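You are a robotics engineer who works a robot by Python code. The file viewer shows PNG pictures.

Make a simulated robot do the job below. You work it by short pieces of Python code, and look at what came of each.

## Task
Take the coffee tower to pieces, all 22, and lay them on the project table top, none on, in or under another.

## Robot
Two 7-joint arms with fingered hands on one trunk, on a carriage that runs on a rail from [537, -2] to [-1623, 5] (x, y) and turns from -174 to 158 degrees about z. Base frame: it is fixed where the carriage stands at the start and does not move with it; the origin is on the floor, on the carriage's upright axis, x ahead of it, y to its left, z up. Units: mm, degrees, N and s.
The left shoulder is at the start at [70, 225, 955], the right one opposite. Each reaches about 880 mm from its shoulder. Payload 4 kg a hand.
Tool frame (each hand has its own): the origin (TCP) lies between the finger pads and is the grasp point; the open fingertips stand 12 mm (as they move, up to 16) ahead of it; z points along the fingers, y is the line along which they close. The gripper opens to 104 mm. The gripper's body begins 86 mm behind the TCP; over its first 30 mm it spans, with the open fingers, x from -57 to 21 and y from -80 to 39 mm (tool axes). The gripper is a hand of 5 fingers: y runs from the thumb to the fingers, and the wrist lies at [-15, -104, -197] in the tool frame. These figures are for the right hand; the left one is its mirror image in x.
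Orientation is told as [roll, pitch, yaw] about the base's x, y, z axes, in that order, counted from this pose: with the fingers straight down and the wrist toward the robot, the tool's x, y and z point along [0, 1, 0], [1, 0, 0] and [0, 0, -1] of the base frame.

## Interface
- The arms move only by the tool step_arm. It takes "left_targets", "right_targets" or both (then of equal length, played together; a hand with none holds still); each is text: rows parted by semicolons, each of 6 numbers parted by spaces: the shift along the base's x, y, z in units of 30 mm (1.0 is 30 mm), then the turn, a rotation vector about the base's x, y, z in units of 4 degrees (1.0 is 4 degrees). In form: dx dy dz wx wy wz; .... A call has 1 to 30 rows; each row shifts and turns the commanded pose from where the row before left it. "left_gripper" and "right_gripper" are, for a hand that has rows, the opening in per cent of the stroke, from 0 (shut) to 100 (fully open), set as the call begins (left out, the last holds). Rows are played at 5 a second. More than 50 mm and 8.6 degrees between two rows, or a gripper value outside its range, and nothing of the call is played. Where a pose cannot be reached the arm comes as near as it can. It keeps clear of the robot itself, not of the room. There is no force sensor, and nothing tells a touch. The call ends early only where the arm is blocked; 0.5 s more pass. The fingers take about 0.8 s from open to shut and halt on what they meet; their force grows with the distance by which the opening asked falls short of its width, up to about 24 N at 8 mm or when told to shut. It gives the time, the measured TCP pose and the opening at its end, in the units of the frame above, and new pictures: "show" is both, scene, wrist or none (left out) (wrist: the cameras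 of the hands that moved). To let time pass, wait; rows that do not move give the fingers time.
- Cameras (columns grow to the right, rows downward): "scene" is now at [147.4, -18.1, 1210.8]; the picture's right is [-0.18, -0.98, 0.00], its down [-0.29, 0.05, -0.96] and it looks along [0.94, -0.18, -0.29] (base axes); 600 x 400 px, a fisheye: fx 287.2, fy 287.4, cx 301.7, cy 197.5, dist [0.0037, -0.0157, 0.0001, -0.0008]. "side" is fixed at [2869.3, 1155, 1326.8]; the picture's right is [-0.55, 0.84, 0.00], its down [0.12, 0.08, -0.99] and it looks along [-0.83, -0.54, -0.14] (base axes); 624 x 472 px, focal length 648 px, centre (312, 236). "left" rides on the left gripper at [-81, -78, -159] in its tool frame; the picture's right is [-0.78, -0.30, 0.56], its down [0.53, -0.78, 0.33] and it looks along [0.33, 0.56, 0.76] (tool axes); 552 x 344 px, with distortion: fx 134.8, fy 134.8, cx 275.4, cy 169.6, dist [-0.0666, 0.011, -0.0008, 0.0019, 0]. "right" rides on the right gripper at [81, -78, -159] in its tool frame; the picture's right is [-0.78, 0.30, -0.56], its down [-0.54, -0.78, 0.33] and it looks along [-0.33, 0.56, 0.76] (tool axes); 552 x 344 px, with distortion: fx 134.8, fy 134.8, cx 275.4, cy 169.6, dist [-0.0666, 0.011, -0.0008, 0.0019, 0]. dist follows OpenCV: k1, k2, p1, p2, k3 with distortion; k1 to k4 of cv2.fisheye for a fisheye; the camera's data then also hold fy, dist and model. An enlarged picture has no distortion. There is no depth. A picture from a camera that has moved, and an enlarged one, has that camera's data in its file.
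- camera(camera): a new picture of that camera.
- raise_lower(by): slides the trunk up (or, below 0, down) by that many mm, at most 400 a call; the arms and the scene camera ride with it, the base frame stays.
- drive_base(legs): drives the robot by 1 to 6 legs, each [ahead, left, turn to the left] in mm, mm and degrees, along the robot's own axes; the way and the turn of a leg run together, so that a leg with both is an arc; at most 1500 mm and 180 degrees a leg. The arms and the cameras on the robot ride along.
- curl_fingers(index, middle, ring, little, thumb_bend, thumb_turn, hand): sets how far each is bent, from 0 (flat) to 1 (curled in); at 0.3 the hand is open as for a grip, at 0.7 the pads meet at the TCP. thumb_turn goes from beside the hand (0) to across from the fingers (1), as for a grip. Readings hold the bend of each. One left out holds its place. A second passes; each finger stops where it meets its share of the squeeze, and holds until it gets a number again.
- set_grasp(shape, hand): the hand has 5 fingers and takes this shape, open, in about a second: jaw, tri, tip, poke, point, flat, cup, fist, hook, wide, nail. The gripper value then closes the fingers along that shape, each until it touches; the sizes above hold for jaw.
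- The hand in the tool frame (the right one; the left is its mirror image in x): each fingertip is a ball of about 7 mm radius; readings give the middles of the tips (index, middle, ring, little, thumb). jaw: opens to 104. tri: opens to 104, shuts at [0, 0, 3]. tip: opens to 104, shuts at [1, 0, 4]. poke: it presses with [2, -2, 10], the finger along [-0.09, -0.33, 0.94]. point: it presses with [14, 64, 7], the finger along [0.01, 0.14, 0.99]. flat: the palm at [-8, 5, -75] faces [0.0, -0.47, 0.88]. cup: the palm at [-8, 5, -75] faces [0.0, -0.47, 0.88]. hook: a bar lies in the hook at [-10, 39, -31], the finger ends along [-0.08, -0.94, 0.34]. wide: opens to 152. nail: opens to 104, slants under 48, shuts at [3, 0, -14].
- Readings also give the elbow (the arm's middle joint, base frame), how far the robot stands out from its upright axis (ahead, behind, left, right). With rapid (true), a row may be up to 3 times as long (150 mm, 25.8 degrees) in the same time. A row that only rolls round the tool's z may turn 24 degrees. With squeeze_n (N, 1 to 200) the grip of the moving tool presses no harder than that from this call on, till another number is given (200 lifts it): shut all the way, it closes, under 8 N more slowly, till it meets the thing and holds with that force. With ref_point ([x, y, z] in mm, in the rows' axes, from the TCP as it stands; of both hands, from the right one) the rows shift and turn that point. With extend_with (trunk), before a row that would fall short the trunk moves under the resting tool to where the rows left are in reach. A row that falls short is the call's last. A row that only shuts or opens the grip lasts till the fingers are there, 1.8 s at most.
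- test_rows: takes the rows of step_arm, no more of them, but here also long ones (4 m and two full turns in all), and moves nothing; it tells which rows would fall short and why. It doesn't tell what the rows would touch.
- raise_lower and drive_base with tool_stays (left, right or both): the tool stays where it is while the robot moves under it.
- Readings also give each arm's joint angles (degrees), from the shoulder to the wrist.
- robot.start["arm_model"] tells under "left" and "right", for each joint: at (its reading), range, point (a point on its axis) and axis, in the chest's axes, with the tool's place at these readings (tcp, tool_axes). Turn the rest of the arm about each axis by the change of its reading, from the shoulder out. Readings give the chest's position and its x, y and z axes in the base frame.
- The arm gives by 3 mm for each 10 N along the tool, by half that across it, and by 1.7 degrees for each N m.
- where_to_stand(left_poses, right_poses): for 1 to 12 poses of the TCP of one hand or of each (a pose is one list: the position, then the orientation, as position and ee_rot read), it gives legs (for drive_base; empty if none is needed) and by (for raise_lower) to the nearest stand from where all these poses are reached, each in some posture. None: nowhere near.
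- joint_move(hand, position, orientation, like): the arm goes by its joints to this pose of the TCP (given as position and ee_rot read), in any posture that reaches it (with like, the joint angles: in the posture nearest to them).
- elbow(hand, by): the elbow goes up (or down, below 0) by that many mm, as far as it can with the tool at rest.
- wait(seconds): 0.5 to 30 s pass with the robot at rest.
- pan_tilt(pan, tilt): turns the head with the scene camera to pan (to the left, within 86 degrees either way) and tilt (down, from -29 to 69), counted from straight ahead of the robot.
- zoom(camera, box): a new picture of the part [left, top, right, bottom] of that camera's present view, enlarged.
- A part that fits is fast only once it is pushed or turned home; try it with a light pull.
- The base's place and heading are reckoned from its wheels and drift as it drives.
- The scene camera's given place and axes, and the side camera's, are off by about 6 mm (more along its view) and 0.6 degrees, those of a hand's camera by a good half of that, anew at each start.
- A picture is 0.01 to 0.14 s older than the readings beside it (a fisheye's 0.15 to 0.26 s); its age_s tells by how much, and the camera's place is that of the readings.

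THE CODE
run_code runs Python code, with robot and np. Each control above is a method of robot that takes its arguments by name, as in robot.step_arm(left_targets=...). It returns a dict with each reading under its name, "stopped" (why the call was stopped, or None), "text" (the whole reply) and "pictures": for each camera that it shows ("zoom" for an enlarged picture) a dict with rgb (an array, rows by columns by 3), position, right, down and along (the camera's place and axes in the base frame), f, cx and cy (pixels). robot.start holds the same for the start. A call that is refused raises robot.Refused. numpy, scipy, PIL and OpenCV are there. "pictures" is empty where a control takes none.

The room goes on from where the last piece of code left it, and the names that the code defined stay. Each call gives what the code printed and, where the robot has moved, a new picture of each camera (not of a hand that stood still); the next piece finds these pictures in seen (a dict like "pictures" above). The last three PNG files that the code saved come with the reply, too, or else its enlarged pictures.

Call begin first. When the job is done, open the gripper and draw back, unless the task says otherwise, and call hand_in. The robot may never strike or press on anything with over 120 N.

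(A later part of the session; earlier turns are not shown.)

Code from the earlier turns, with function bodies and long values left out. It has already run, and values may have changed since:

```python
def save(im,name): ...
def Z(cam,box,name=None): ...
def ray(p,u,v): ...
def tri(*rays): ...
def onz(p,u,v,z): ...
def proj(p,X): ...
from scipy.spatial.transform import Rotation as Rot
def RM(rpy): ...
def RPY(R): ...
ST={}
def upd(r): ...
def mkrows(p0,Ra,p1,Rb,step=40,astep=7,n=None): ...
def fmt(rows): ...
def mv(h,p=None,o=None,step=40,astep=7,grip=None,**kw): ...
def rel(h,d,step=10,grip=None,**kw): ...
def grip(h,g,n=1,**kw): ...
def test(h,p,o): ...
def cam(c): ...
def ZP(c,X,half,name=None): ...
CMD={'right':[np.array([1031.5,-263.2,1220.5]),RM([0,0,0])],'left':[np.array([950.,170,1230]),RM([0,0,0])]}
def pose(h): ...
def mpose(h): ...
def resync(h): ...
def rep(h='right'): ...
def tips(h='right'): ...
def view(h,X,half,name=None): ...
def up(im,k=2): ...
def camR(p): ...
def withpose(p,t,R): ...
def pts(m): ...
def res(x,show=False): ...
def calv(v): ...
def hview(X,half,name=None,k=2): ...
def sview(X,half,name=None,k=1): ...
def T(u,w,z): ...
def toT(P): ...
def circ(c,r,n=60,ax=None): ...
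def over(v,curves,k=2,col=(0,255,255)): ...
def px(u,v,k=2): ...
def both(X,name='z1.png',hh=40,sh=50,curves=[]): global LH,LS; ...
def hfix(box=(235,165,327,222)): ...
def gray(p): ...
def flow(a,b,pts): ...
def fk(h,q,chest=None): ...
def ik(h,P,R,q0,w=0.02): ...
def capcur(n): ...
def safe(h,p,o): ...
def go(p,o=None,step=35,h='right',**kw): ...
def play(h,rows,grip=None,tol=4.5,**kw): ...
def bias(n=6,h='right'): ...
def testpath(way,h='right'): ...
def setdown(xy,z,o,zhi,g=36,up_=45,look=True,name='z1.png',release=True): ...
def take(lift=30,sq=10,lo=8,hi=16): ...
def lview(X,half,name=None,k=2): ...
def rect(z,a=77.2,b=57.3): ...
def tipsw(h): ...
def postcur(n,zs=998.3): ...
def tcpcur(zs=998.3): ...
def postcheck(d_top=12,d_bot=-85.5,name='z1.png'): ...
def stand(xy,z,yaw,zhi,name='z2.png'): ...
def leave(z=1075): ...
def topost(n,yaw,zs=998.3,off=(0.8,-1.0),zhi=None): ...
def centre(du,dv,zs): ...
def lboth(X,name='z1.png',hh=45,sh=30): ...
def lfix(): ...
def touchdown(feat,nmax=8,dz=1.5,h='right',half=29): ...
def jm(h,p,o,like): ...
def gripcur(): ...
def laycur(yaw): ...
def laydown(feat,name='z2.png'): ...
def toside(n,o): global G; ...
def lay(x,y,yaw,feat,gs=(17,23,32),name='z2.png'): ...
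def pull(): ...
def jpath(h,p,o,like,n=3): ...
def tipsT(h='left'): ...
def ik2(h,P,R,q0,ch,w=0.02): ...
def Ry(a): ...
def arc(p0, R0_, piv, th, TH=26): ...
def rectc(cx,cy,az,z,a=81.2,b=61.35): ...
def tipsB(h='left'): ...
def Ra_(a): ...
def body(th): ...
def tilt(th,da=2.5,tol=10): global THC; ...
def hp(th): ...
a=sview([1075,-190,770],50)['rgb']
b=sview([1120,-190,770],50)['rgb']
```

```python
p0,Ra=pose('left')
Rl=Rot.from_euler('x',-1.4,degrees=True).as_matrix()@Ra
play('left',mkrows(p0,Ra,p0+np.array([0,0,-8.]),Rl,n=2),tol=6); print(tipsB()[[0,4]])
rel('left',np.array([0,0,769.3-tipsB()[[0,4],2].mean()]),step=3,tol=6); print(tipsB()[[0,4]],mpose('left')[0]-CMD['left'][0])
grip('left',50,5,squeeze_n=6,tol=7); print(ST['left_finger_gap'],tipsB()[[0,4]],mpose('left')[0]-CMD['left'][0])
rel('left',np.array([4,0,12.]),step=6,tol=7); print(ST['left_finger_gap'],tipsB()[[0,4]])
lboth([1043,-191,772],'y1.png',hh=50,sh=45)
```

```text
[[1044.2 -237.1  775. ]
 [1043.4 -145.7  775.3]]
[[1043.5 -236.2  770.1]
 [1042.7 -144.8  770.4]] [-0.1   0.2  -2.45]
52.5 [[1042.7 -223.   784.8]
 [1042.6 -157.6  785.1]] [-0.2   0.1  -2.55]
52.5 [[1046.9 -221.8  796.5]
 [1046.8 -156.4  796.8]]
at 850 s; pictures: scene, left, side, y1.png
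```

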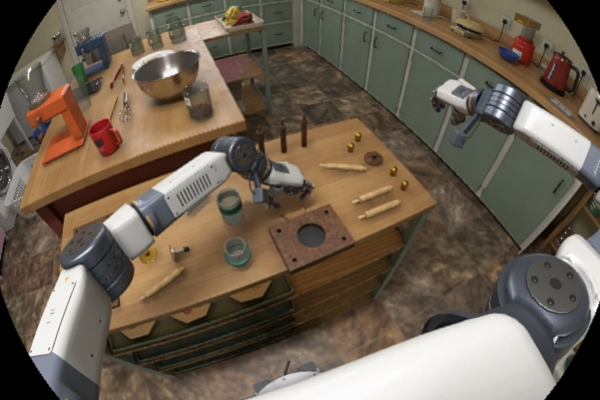

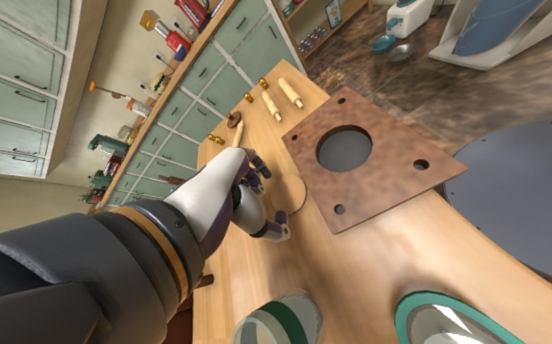

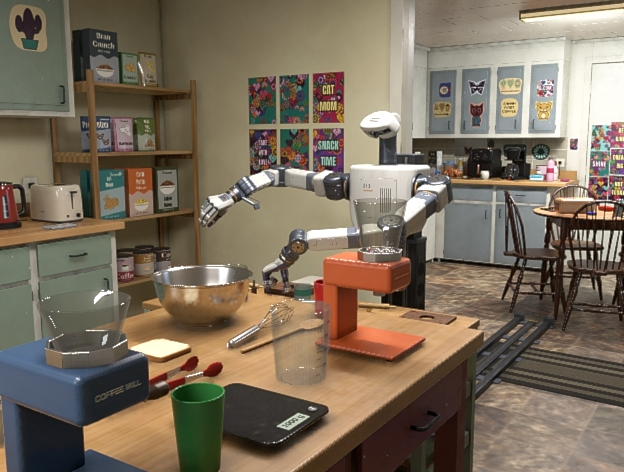

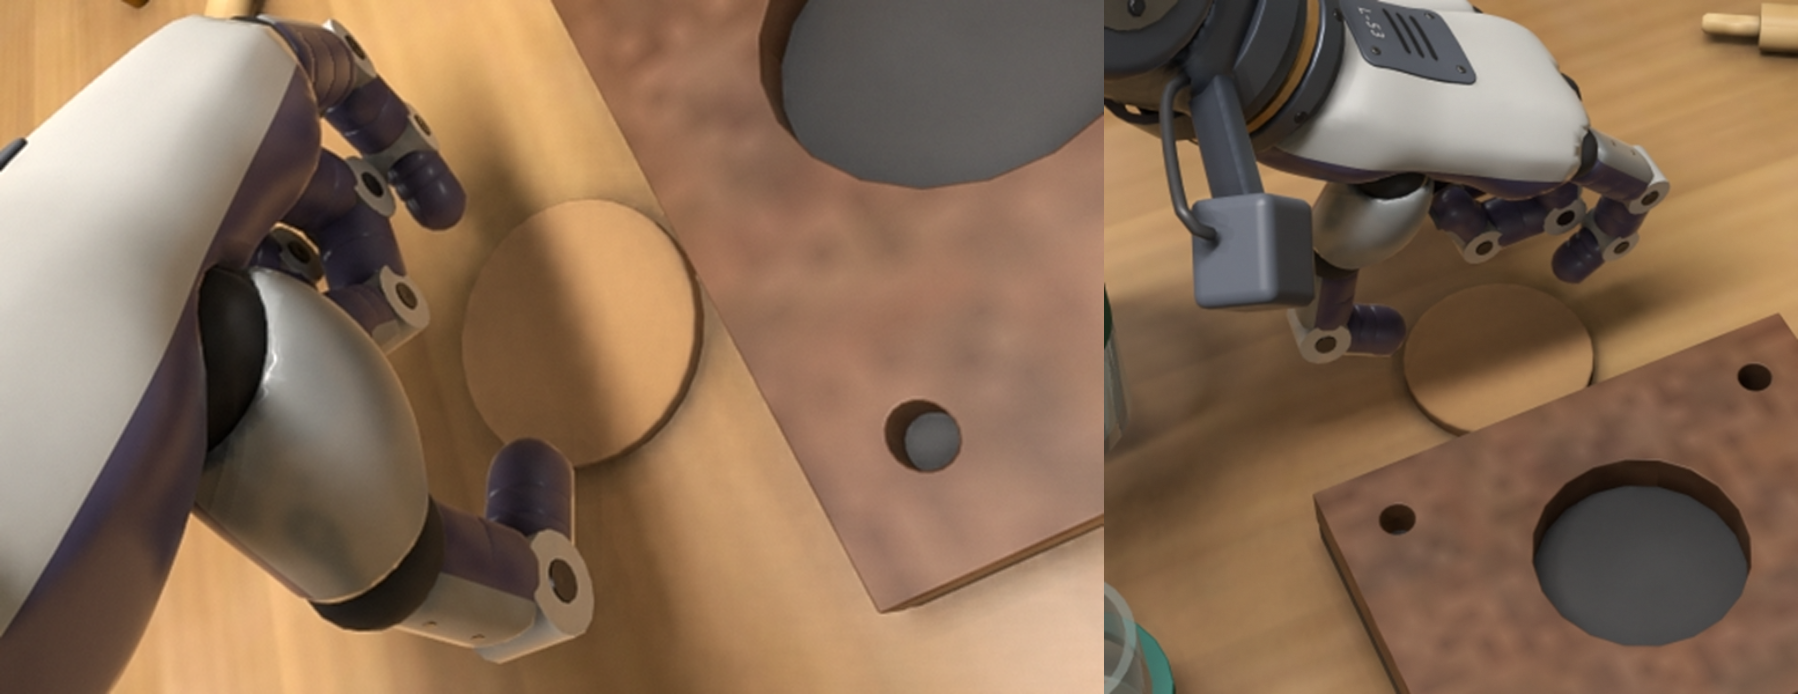

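```python
rel('left',np.array([-4,0,3.]),step=6,tol=7)
upd(robot.set_grasp(shape='tip',hand='left'))
grip('left',73,3,tol=7); print(ST['left_finger_gap'],tipsB()[[0,4]],ST['left_fingertips'])
d=np.array([1043,-191.5,0])-tipsB()[[0,4]].mean(0); d[2]=0; print(d)
rel('left',d+np.array([0,0,774-tipsB()[[0,4],2].mean()]),step=5,tol=7); print(tipsB()[[0,4]],mpose('left')[0]-CMD['left'][0])
rel('left',np.array([0,0,769-tipsB()[[0,4],2].mean()]),step=3,tol=7); print(tipsB()[[0,4]],mpose('left')[0]-CMD['left'][0])
grip('left',52,5,squeeze_n=6,tol=7); print(ST['left_finger_gap'],tipsB()[[0,4]],mpose('left')[0]-CMD['left'][0])
lboth([1043,-191,772],'y1.png',hh=50,sh=45)
```

```text
75.6 [[1041.9 -236.   786. ]
 [1042.2 -144.7  784.6]] [[0.0, 45.2, 3.7], [9.1, -3.7, -47.2], [25.4, -7.2, -54.2], [36.4, -7.8, -62.0], [-0.4, -46.1, 3.3]]
[ 0.95 -1.15  0.  ]
[[1044.9 -235.   775. ]
 [1045.1 -143.7  773.6]] [ 1.25  2.45 -2.05]
[[1044.1 -236.9  770. ]
 [1044.4 -145.6  768.6]] [ 0.45  0.55 -1.75]
49.4 [[1043.2 -225.6  770.1]
 [1043.6 -161.2  770.3]] [-0.05 -1.15 -0.55]
at 858 s; pictures: scene, left, side, y1.png
```

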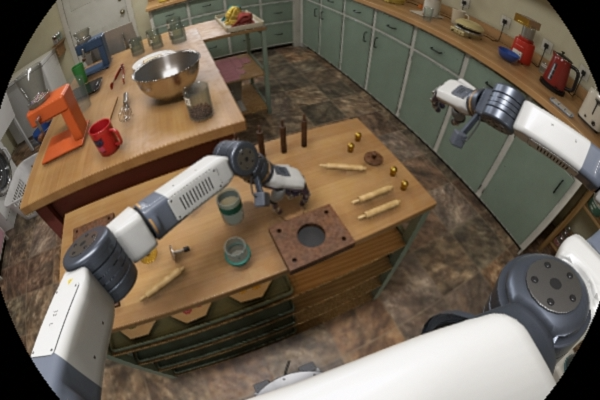

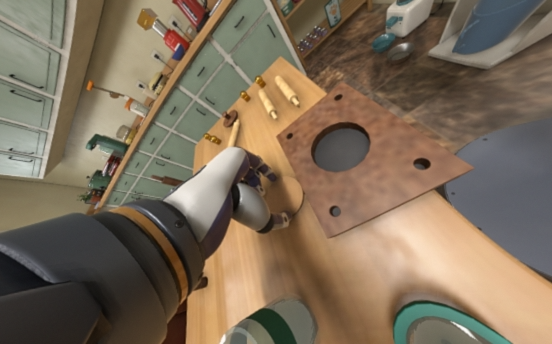

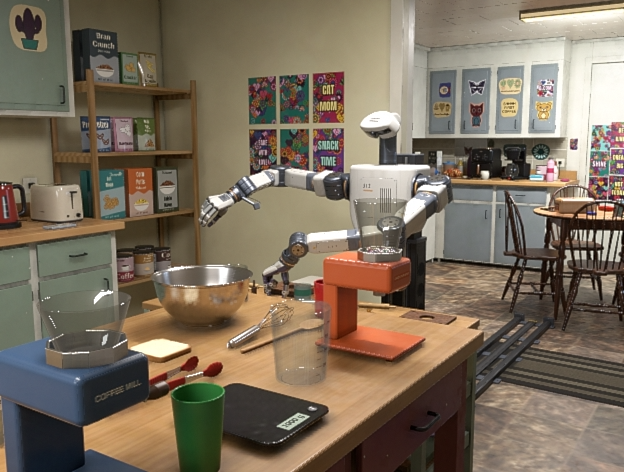

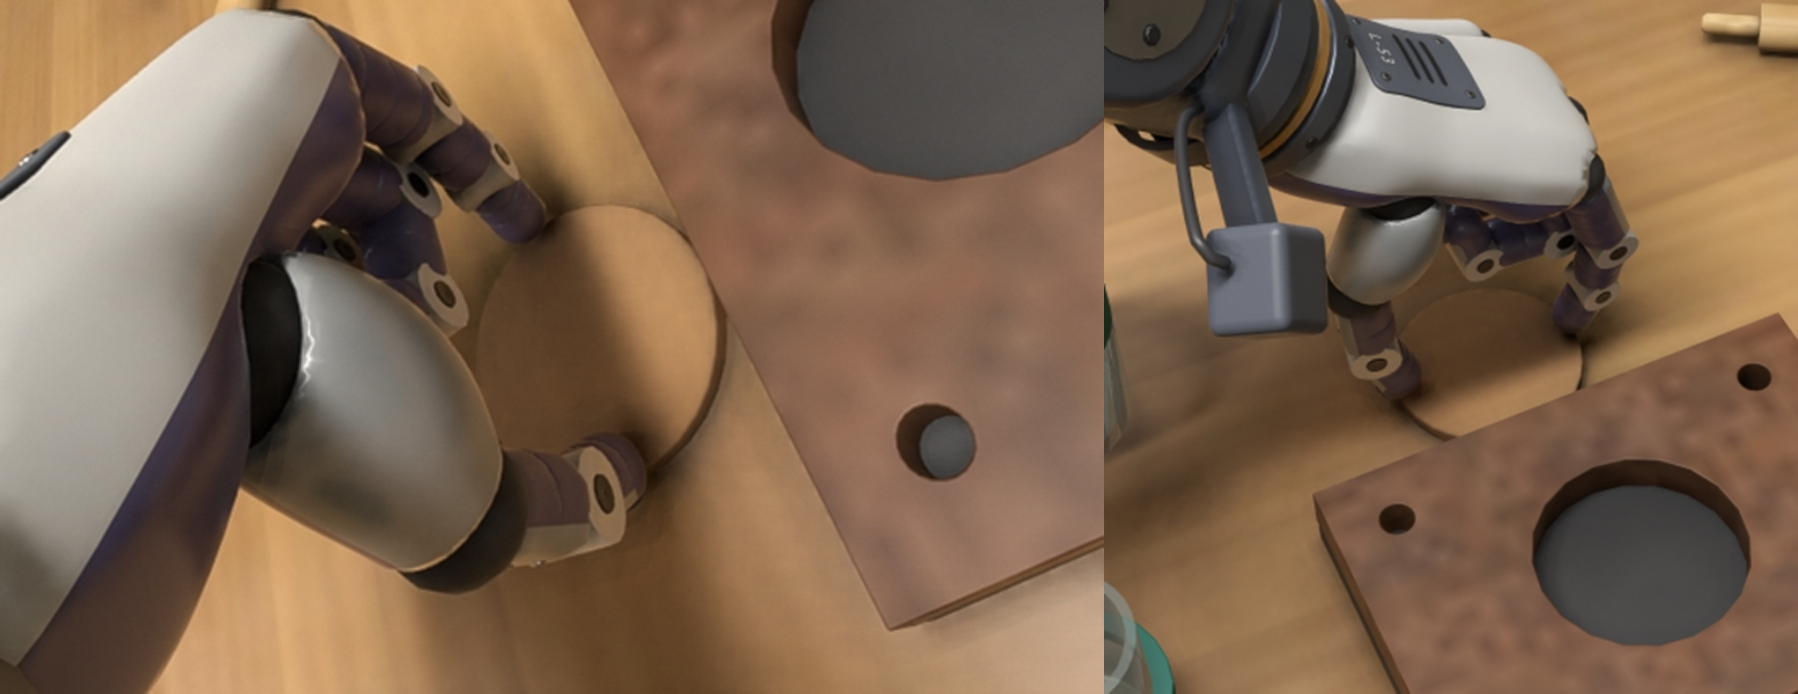

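```python
grip('left',76,3,tol=7); print(ST['left_finger_gap'],tipsB()[[0,4]])
v=sview([1043,-188,766],30,'y2.png',2); V1=v
rel('left',np.array([0,3,0.]),step=3,tol=7)
for i in range(6):
    rel('left',np.array([0,0,-1.]),step=2,tol=8)
    e=mpose('left')[0]-CMD['left'][0]; print(CMD['left'][0][2].round(1),e.round(1),tipsB()[[0,4]].tolist())
    if e[2]>-0.3: break
lboth([1043,-191,772],'y1.png',hh=50,sh=45)
```

```text
78.2 [[1044.1 -237.7  768.8]
 [1044.7 -145.2  768.2]]
773.6 [ 0.6  1.5 -2.3] [[1044.2, -233.2, 768.0], [1044.8, -140.7, 767.4]]
772.6 [ 0.8  1.5 -1.4] [[1044.3, -233.2, 767.9], [1044.9, -140.7, 767.3]]
771.6 [ 0.6  1.3 -0.6] [[1044.2, -233.4, 767.6], [1045.0, -140.2, 767.5]]
770.6 [-1.  -0.4  0.3] [[1042.6, -235.1, 767.3], [1043.4, -141.8, 767.5]]
at 861 s; pictures: scene, left, side, y2.png, y1.png
```

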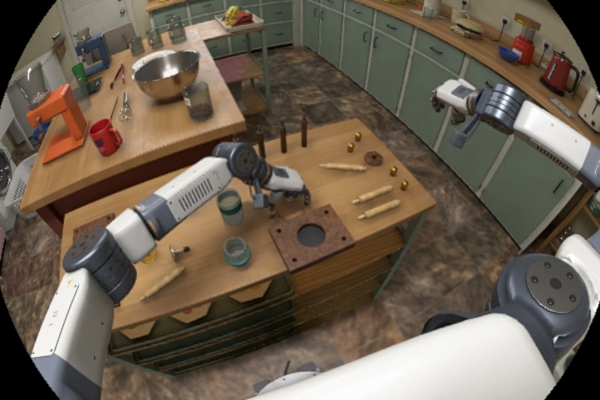

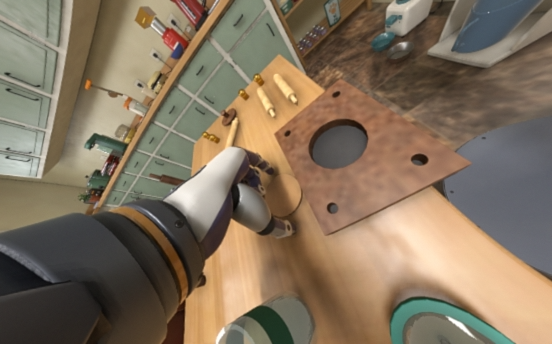

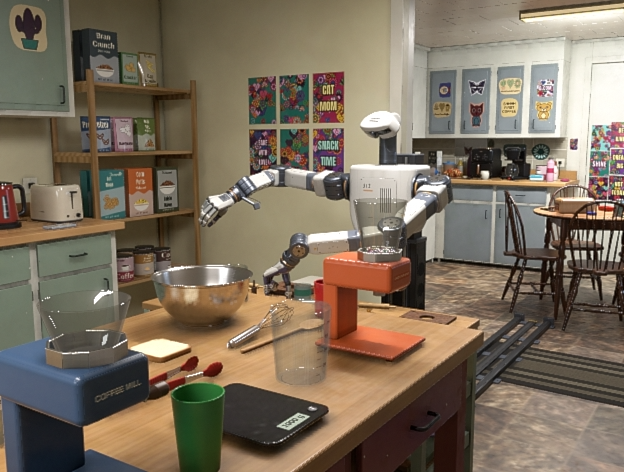

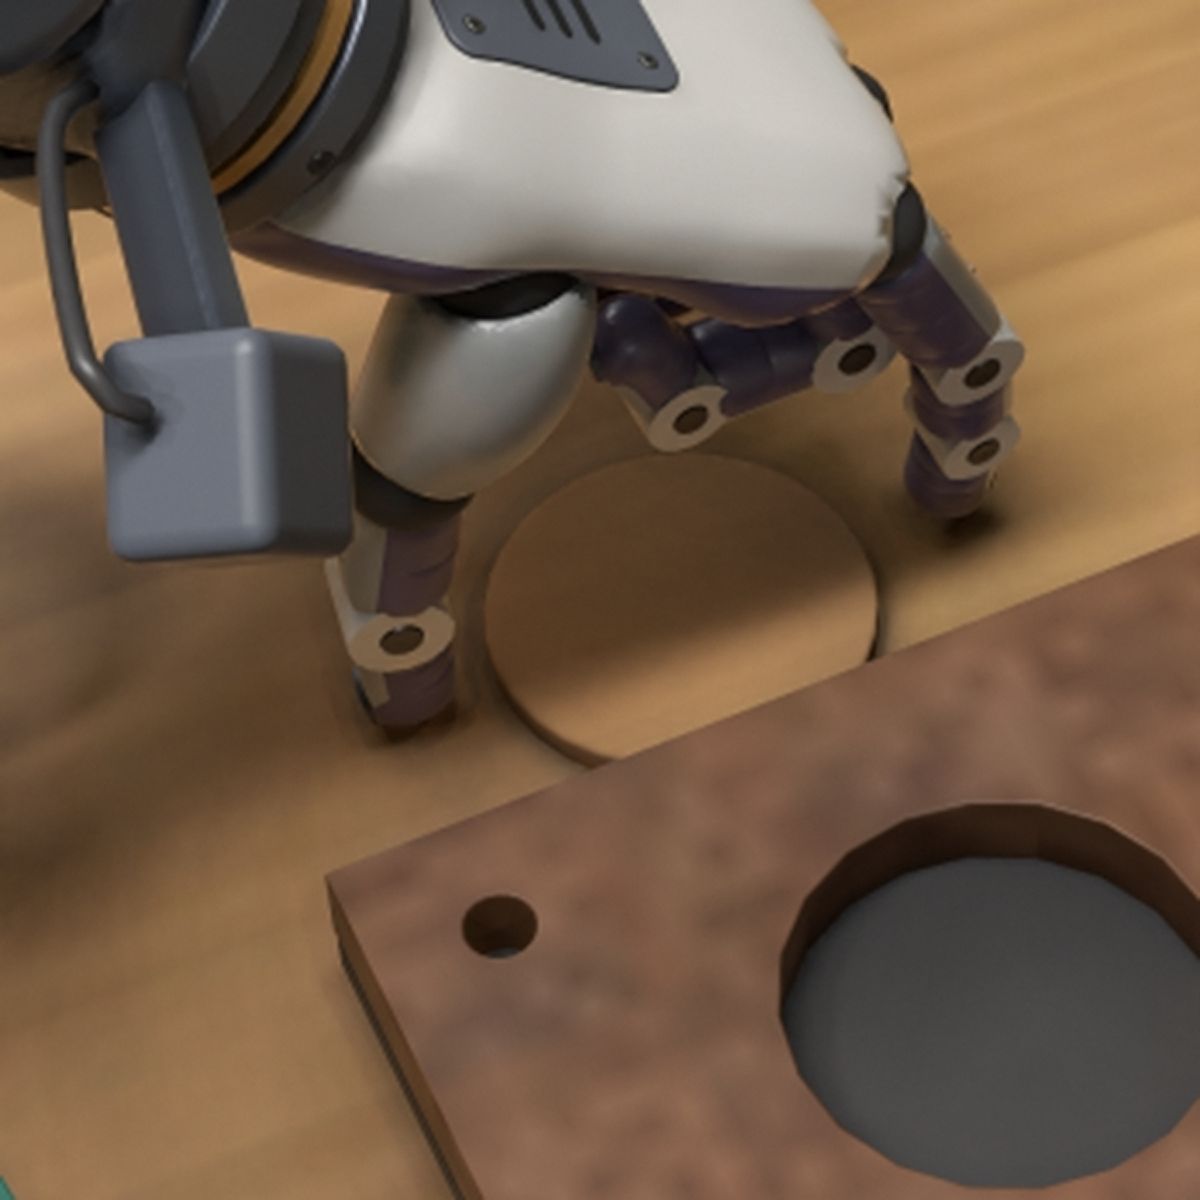

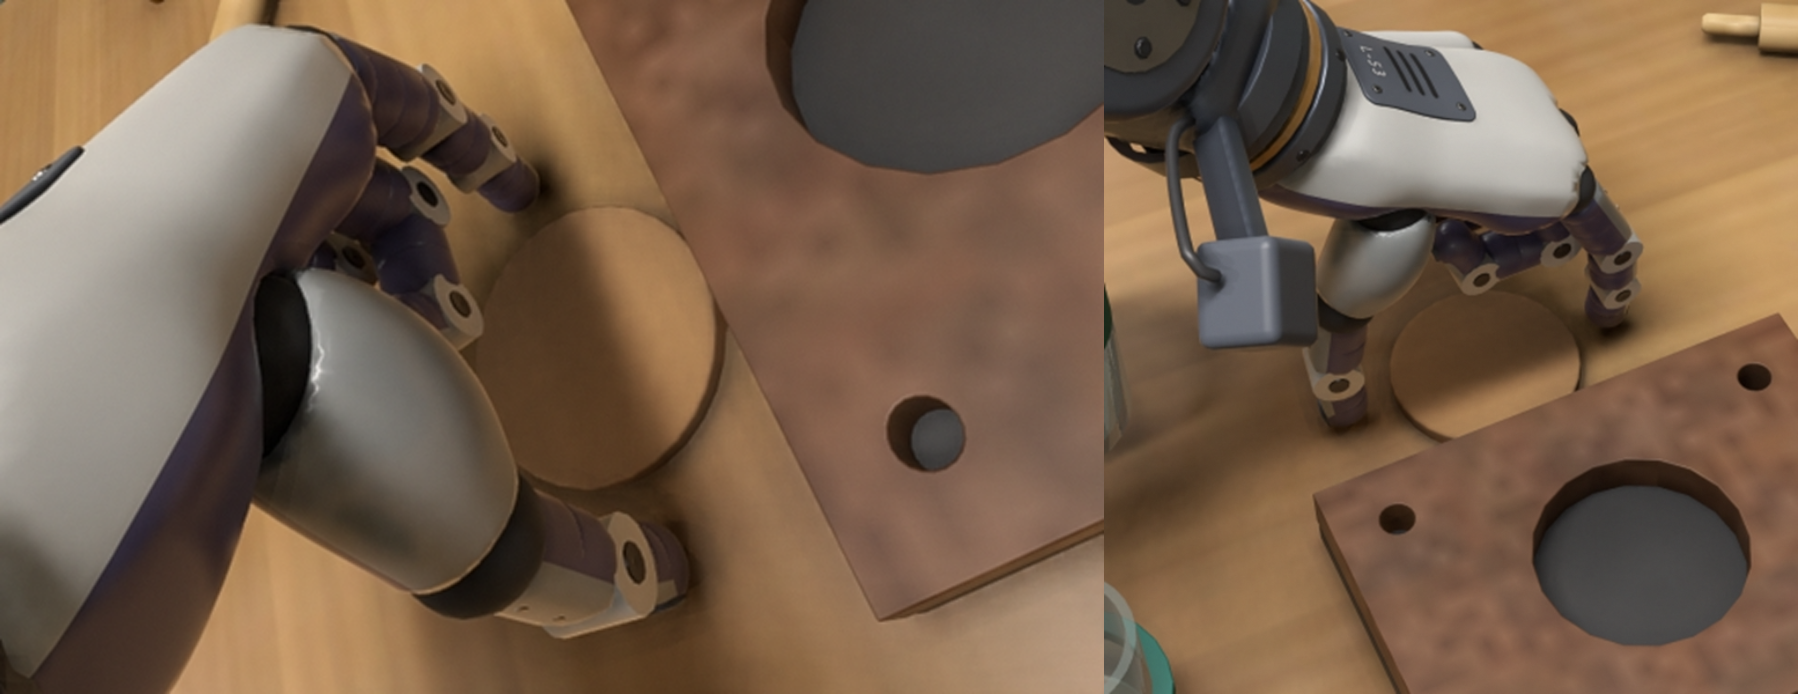

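```python
rel('left',np.array([-0.5,0,1.]),step=2,tol=8)
grip('left',63,2,squeeze_n=6,tol=7); print(ST['left_finger_gap'],tipsB()[[0,4]].tolist(),mpose('left')[0]-CMD['left'][0])
grip('left',55,3,squeeze_n=6,tol=7); print(ST['left_finger_gap'],tipsB()[[0,4]].tolist(),mpose('left')[0]-CMD['left'][0])
rel('left',np.array([0,0,5.]),step=2.5,tol=8); print(ST['left_finger_gap'],tipsB()[[0,4]].tolist())
rel('left',np.array([15,0,0.]),step=5,tol=8); print(ST['left_finger_gap'],tipsB()[[0,4]].tolist())
lboth([1050,-191,772],'y1.png',hh=50,sh=45)
```

```text
57.9 [[1043.4, -224.0, 768.2], [1042.8, -149.6, 769.1]] [0.05 1.25 0.45]
57.8 [[1043.4, -224.2, 768.2], [1042.8, -149.8, 769.1]] [0.05 1.05 0.45]
57.5 [[1042.2, -224.8, 771.5], [1042.8, -151.6, 771.9]]
57.5 [[1057.9, -225.0, 769.7], [1058.5, -151.8, 770.1]]
at 866 s; pictures: scene, left, side, y1.png
```

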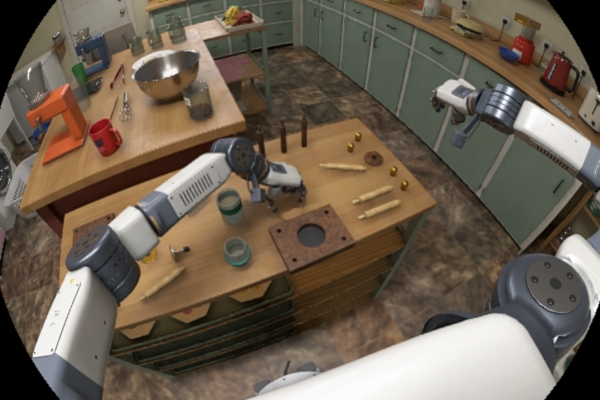

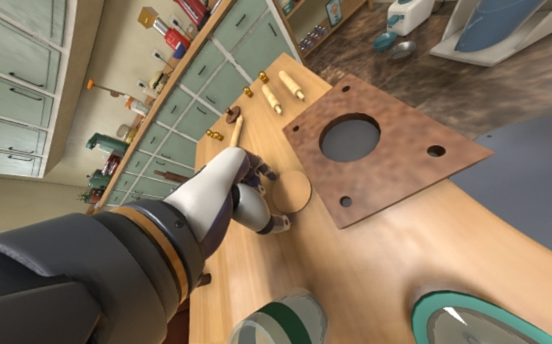

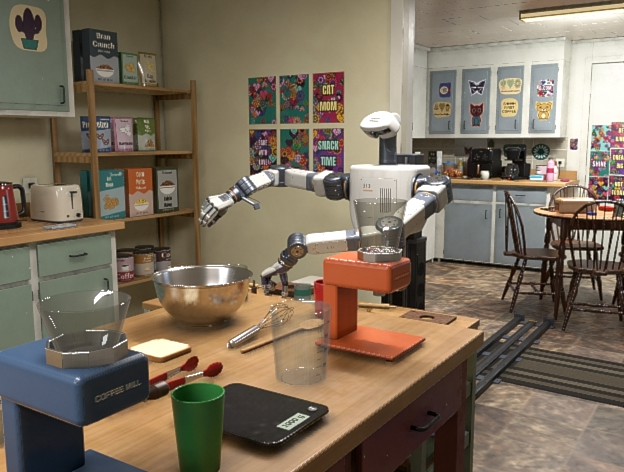

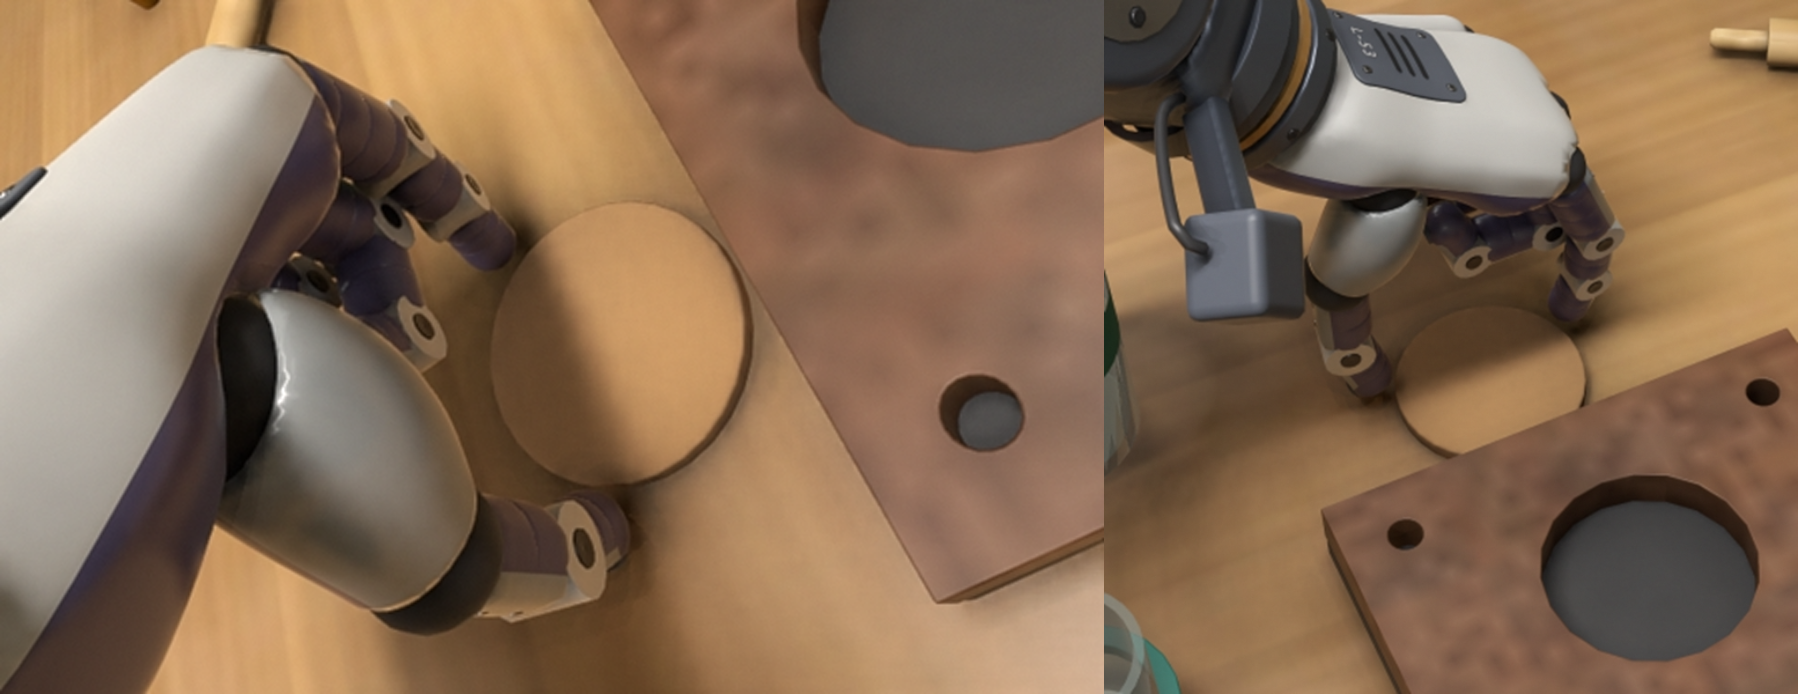

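```python
rel('left',np.array([0,0,10.]),step=5,tol=8)
grip('left',66,2,tol=7)
m=tipsB()[[0,4]].mean(0)
rel('left',np.array([1022-m[0],-187-m[1],0]),step=10,tol=8); print(tipsB()[[0,4]].tolist())
rel('left',np.array([0,0,768.3-tipsB()[[0,4],2].mean()]),step=4,tol=8); print(tipsB()[[0,4]].tolist(),mpose('left')[0]-CMD['left'][0])
grip('left',48,2,tol=7); print(ST['left_finger_gap'],tipsB()[[0,4]].tolist())
rel('left',np.array([20,0,0.]),step=4,tol=8); print(tipsB()[[0,4]].tolist(),mpose('left')[0]-CMD['left'][0])
lboth([1055,-187,772],'y1.png',hh=50,sh=45)
```

```text
[[1022.1, -226.6, 781.9], [1023.2, -144.3, 781.8]]
[[1022.8, -229.6, 767.4], [1023.9, -147.3, 767.3]] [ 0.1 -1.  -2.4]
43.2 [[1021.7, -220.1, 768.9], [1021.5, -161.3, 770.3]]
[[1044.1, -220.2, 768.7], [1045.5, -153.9, 767.9]] [ 0.6  0.3 -0.9]
at 873 s; pictures: scene, left, side, y1.png
```

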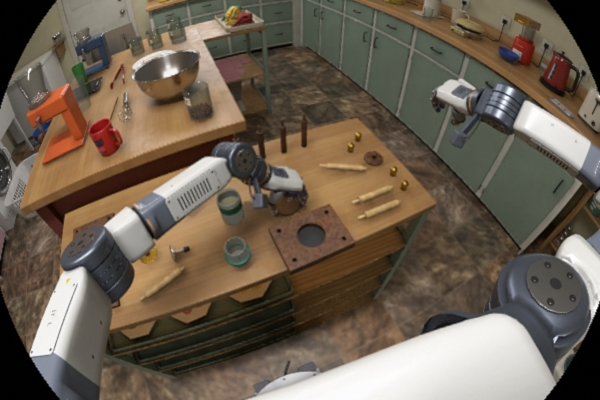

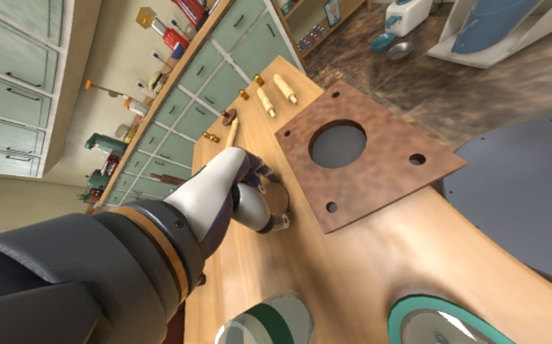

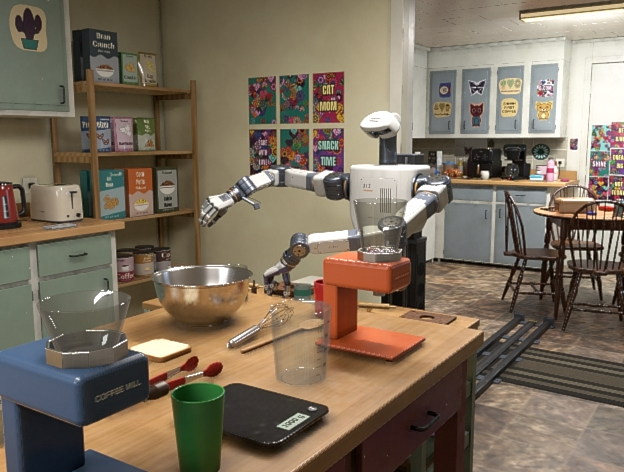

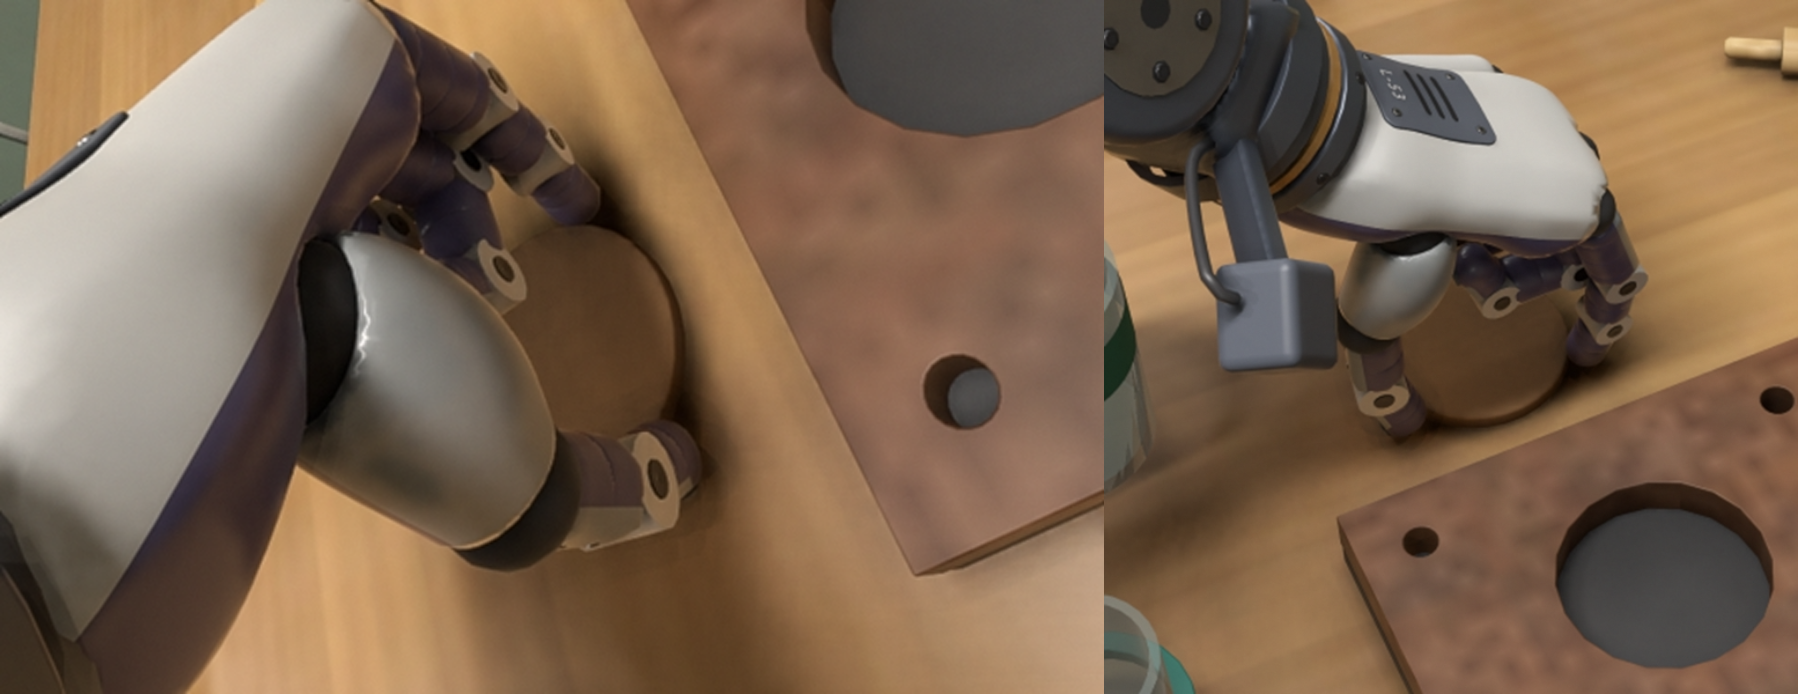

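```python
rel('left',np.array([0,0,0.8]),step=2,tol=8)
rel('left',np.array([25,0,0.]),step=5,tol=8); print(tipsB()[[0,4]].tolist(),mpose('left')[0]-CMD['left'][0])
rel('left',np.array([60,0,0.]),step=6,tol=8); print(tipsB()[[0,4]].tolist(),mpose('left')[0]-CMD['left'][0])
a=sview([1120,-190,770],50)['rgb']
rel('left',np.array([-8,0,0.]),step=4,tol=8)
rel('left',np.array([0,0,20.]),step=10,tol=8)
go((1020,-190,930),[0,0,-45],h='left',step=25)
b=sview([1060,-190,770],70)['rgb']
save(np.hstack([a,b]),'y1.png'); lview([1080,-190,770],90,'y2.png')
```

```text
[[1067.9, -219.0, 769.2], [1068.3, -154.3, 769.4]] [-0.5  1.5 -1.2]
NOTE ['left hand out of reach, approached as far as the arm can: row 10 (row 10: the arm is stretched; short by 6.0 mm and 0.0 degrees)']
left t 877.5 pos [1120.1 -187.9  771.4] err [-8.1  0.1 -2.4] rot [  0.4  -0.9 -90.4] rerr [ 0.5  -0.4  -0.39] gap 50.4 q [ 71. -20. -76.  16. 101. -59. -68.]
Traceback (most recent call last):
  File "code137", line 3, in <module>
    rel('left',np.array([60,0,0.]),step=6,tol=8); print(tipsB()[[0,4]].tolist(),mpose('left')[0]-CMD['left'][0])
    ~~~^^^^^^^^^^^^^^^^^^^^^^^^^^^^^^^^^^^^^^^^^
  File "code6", line 28, in rel
    return play(h,mkrows(np.zeros(3),np.eye(3),d,np.eye(3),step),grip,**kw)
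  File "code24", line 14, in play
    rep(h); raise RuntimeError('move not as planned: %s'%r['stopped'])
            ^^^^^^^^^^^^^^^^^^^^^^^^^^^^^^^^^^^^^^^^^^^^^^^^^^^^^^^^^^
RuntimeError: move not as planned: None
at 878 s; pictures: scene, left, side
```

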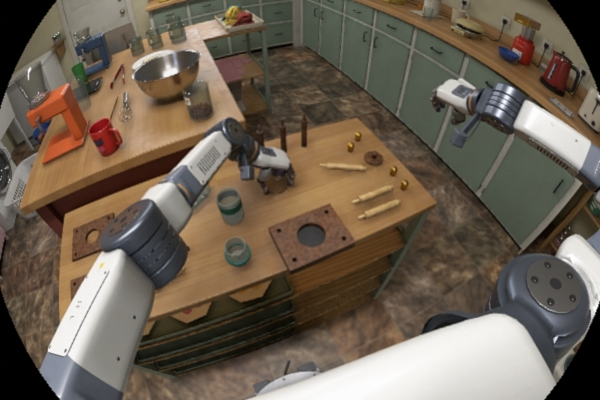

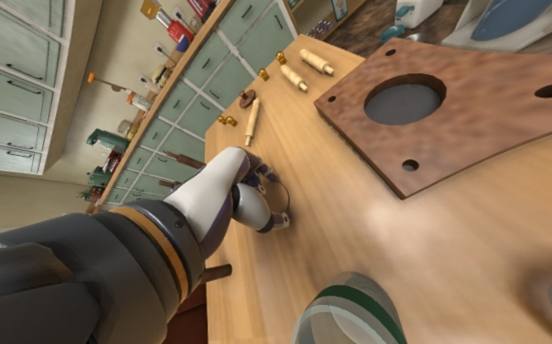

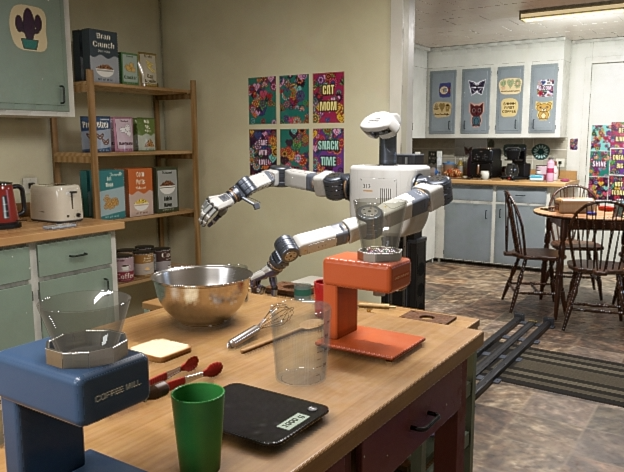

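```python
r=upd(robot.step_arm(left_targets='-0.3 0 0.1 0 0 0; -0.3 0 0.3 0 0 0; -0.3 0 0.5 0 0 0; -0.3 0 0.6 0 0 0'))
resync('left'); rep('left')
go((1020,-190,930),[0,0,-45],h='left',step=25)
go((940,20,980),[0,0,-30],h='left',step=30)
v=sview([1020,-195,775],80,'y1.png',2); V1=v
```

```text
left t 878.8 pos [1084.3 -188.4  817.3] err [0. 0. 0.] rot [  0.6  -0.9 -90.4] rerr [0. 0. 0.] gap 49.2 q [ 73.  -6. -83.  48.  97. -56. -45.]
at 883 s; pictures: scene, left, side, y1.png
```

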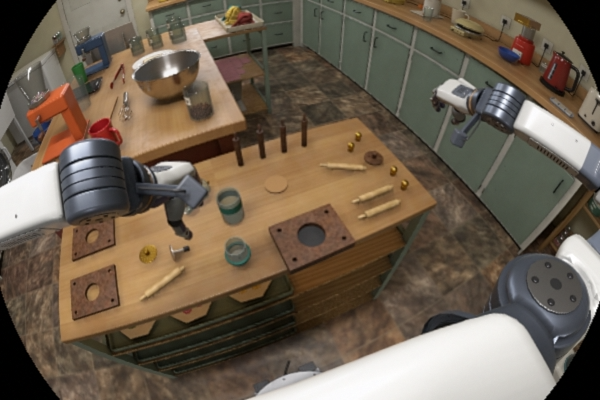

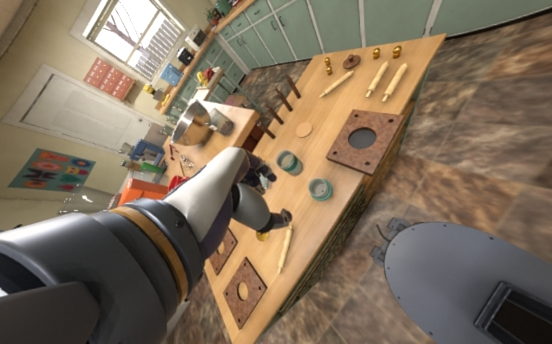

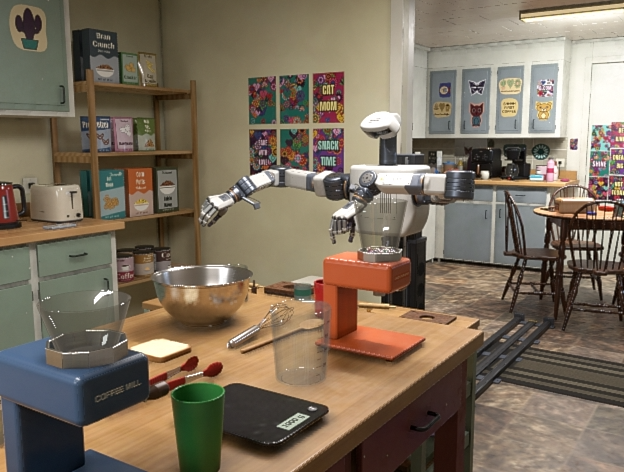

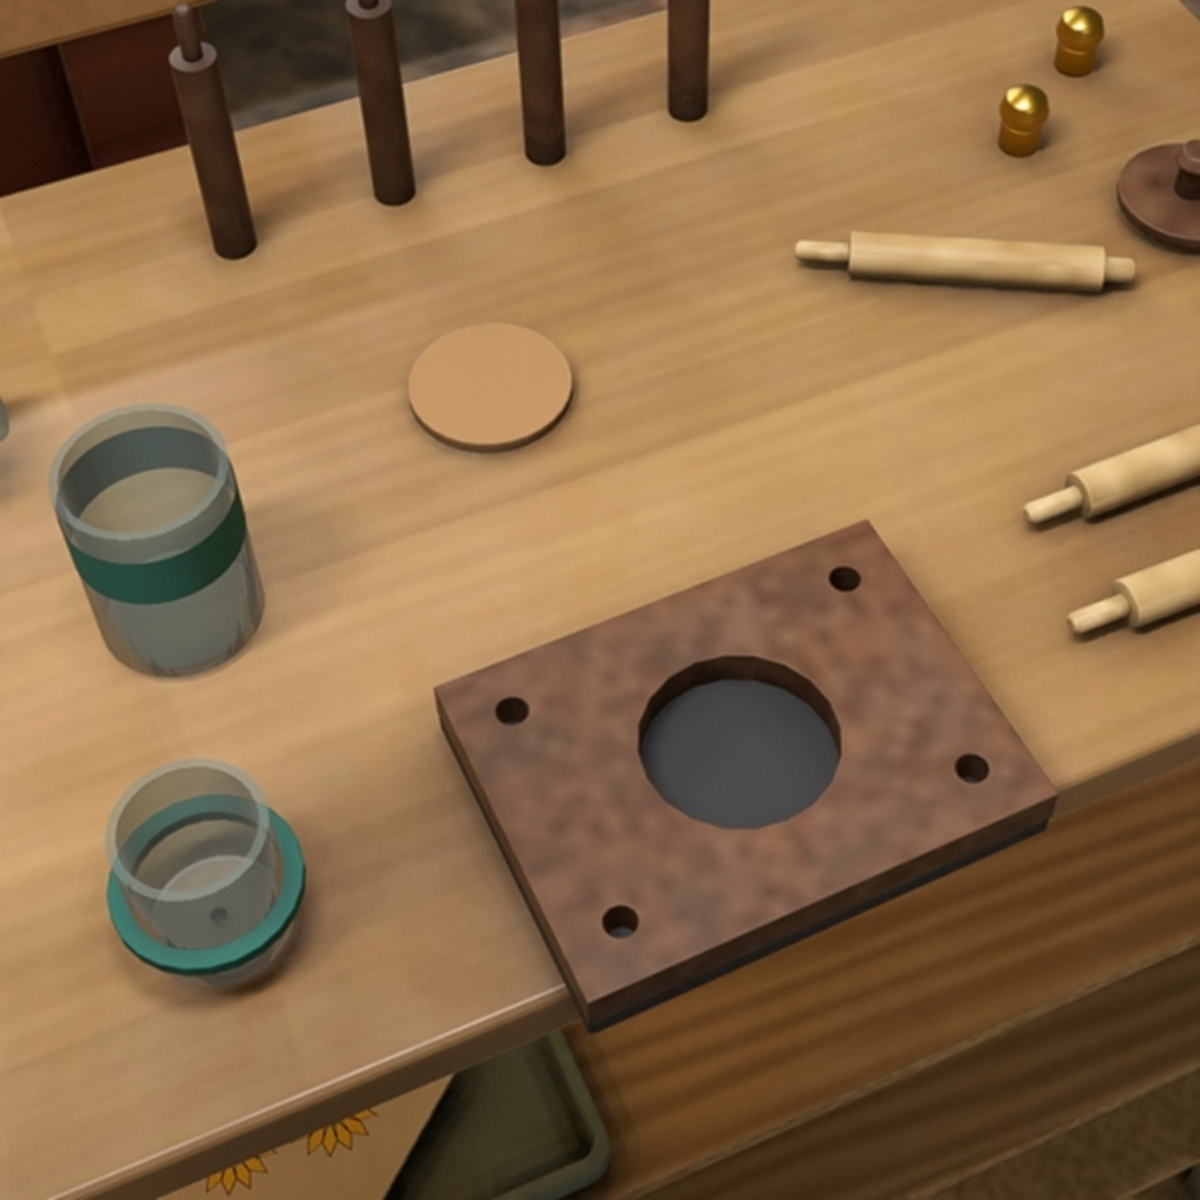

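```python
cs=np.array([onz(V1,x/2,y/2,788.3) for x,y in ((434,689),(867,519),(1057,795),(588,1005))]); print(cs)
BC=cs.mean(0); uu=cs[0]-cs[1]+cs[3]-cs[2]; az=np.degrees(np.arctan2(uu[1],uu[0])); print(BC,az,onz(V1,490/2,385/2,766))
upd(robot.set_grasp(shape='wide',hand='left'))
o=[0,0,az-90]
go((BC[0],BC[1]-3,900),o,h='left',grip=95,step=30)
mv('left',(BC[0],BC[1]-3,805),step=20); rep('left'); print(tipsB())
d=np.array([BC[0],BC[1]-3,776.])-mpose('left')[0]
rel('left',d,step=8,tol=7); print(tipsB())
grip('left',87,2,squeeze_n=30,tol=7)
grip('left',73,3,squeeze_n=30,tol=7); print(ST['left_finger_gap'],tipsB())
rel('left',np.array([0,0,2.]),step=2,tol=8)
try: rel('left',np.array([12,0,0.]),step=3,tol=12)
except RuntimeError as e: print(e)
rep('left'); print(tipsB())
lview([950,-200,780],100,'y2.png')
```

```text
[[1002.48 -116.95  788.3 ]
 [1006.05 -280.08  788.3 ]
 [ 882.59 -281.78  788.3 ]
 [ 879.29 -119.3   788.3 ]]
[ 942.6  -199.53  788.3 ] 91.20960956069297 [1140.41 -189.02  766.  ]
left t 887.4 pos [ 940.5 -200.8  805.7] err [-2.1   1.73  0.7 ] rot [-0.2 -0.5  1.3] rerr [-0.19 -0.5   0.09] gap 143.7 q [ 68. -12. -95.  87.  32. -96. 101.]
[[1019.8 -205.3  817.8]
 [1019.  -187.7  815.1]
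 [1019.6 -170.5  820.8]
 [1011.9 -154.9  839.3]
 [ 860.5 -202.7  816.4]]
[[1025.2 -206.2  786.4]
 [1024.4 -188.6  783.7]
 [1025.  -171.4  789.4]
 [1018.2 -156.3  808.6]
 [ 865.9 -203.6  785. ]]
118.1 [[1008.9 -207.   776.8]
 [1007.5 -189.6  775.5]
 [1007.4 -172.6  777.5]
 [1001.2 -157.6  795.6]
 [ 872.7 -203.   779.8]]
left t 893.5 pos [ 951.3 -203.4  776.7] err [-5.4   0.85 -0.6 ] rot [-0.3  0.1  1.2] rerr [-0.3   0.09 -0.01] gap 118.3 q [ 63. -12. -93.  83.  26. -94.  96.]
[[1015.2 -207.4  777.4]
 [1014.1 -190.8  776.1]
 [1013.5 -174.2  778. ]
 [1008.2 -158.6  796.4]
 [ 879.8 -206.1  780.9]]
at 893 s; pictures: scene, left, side, y2.png
```

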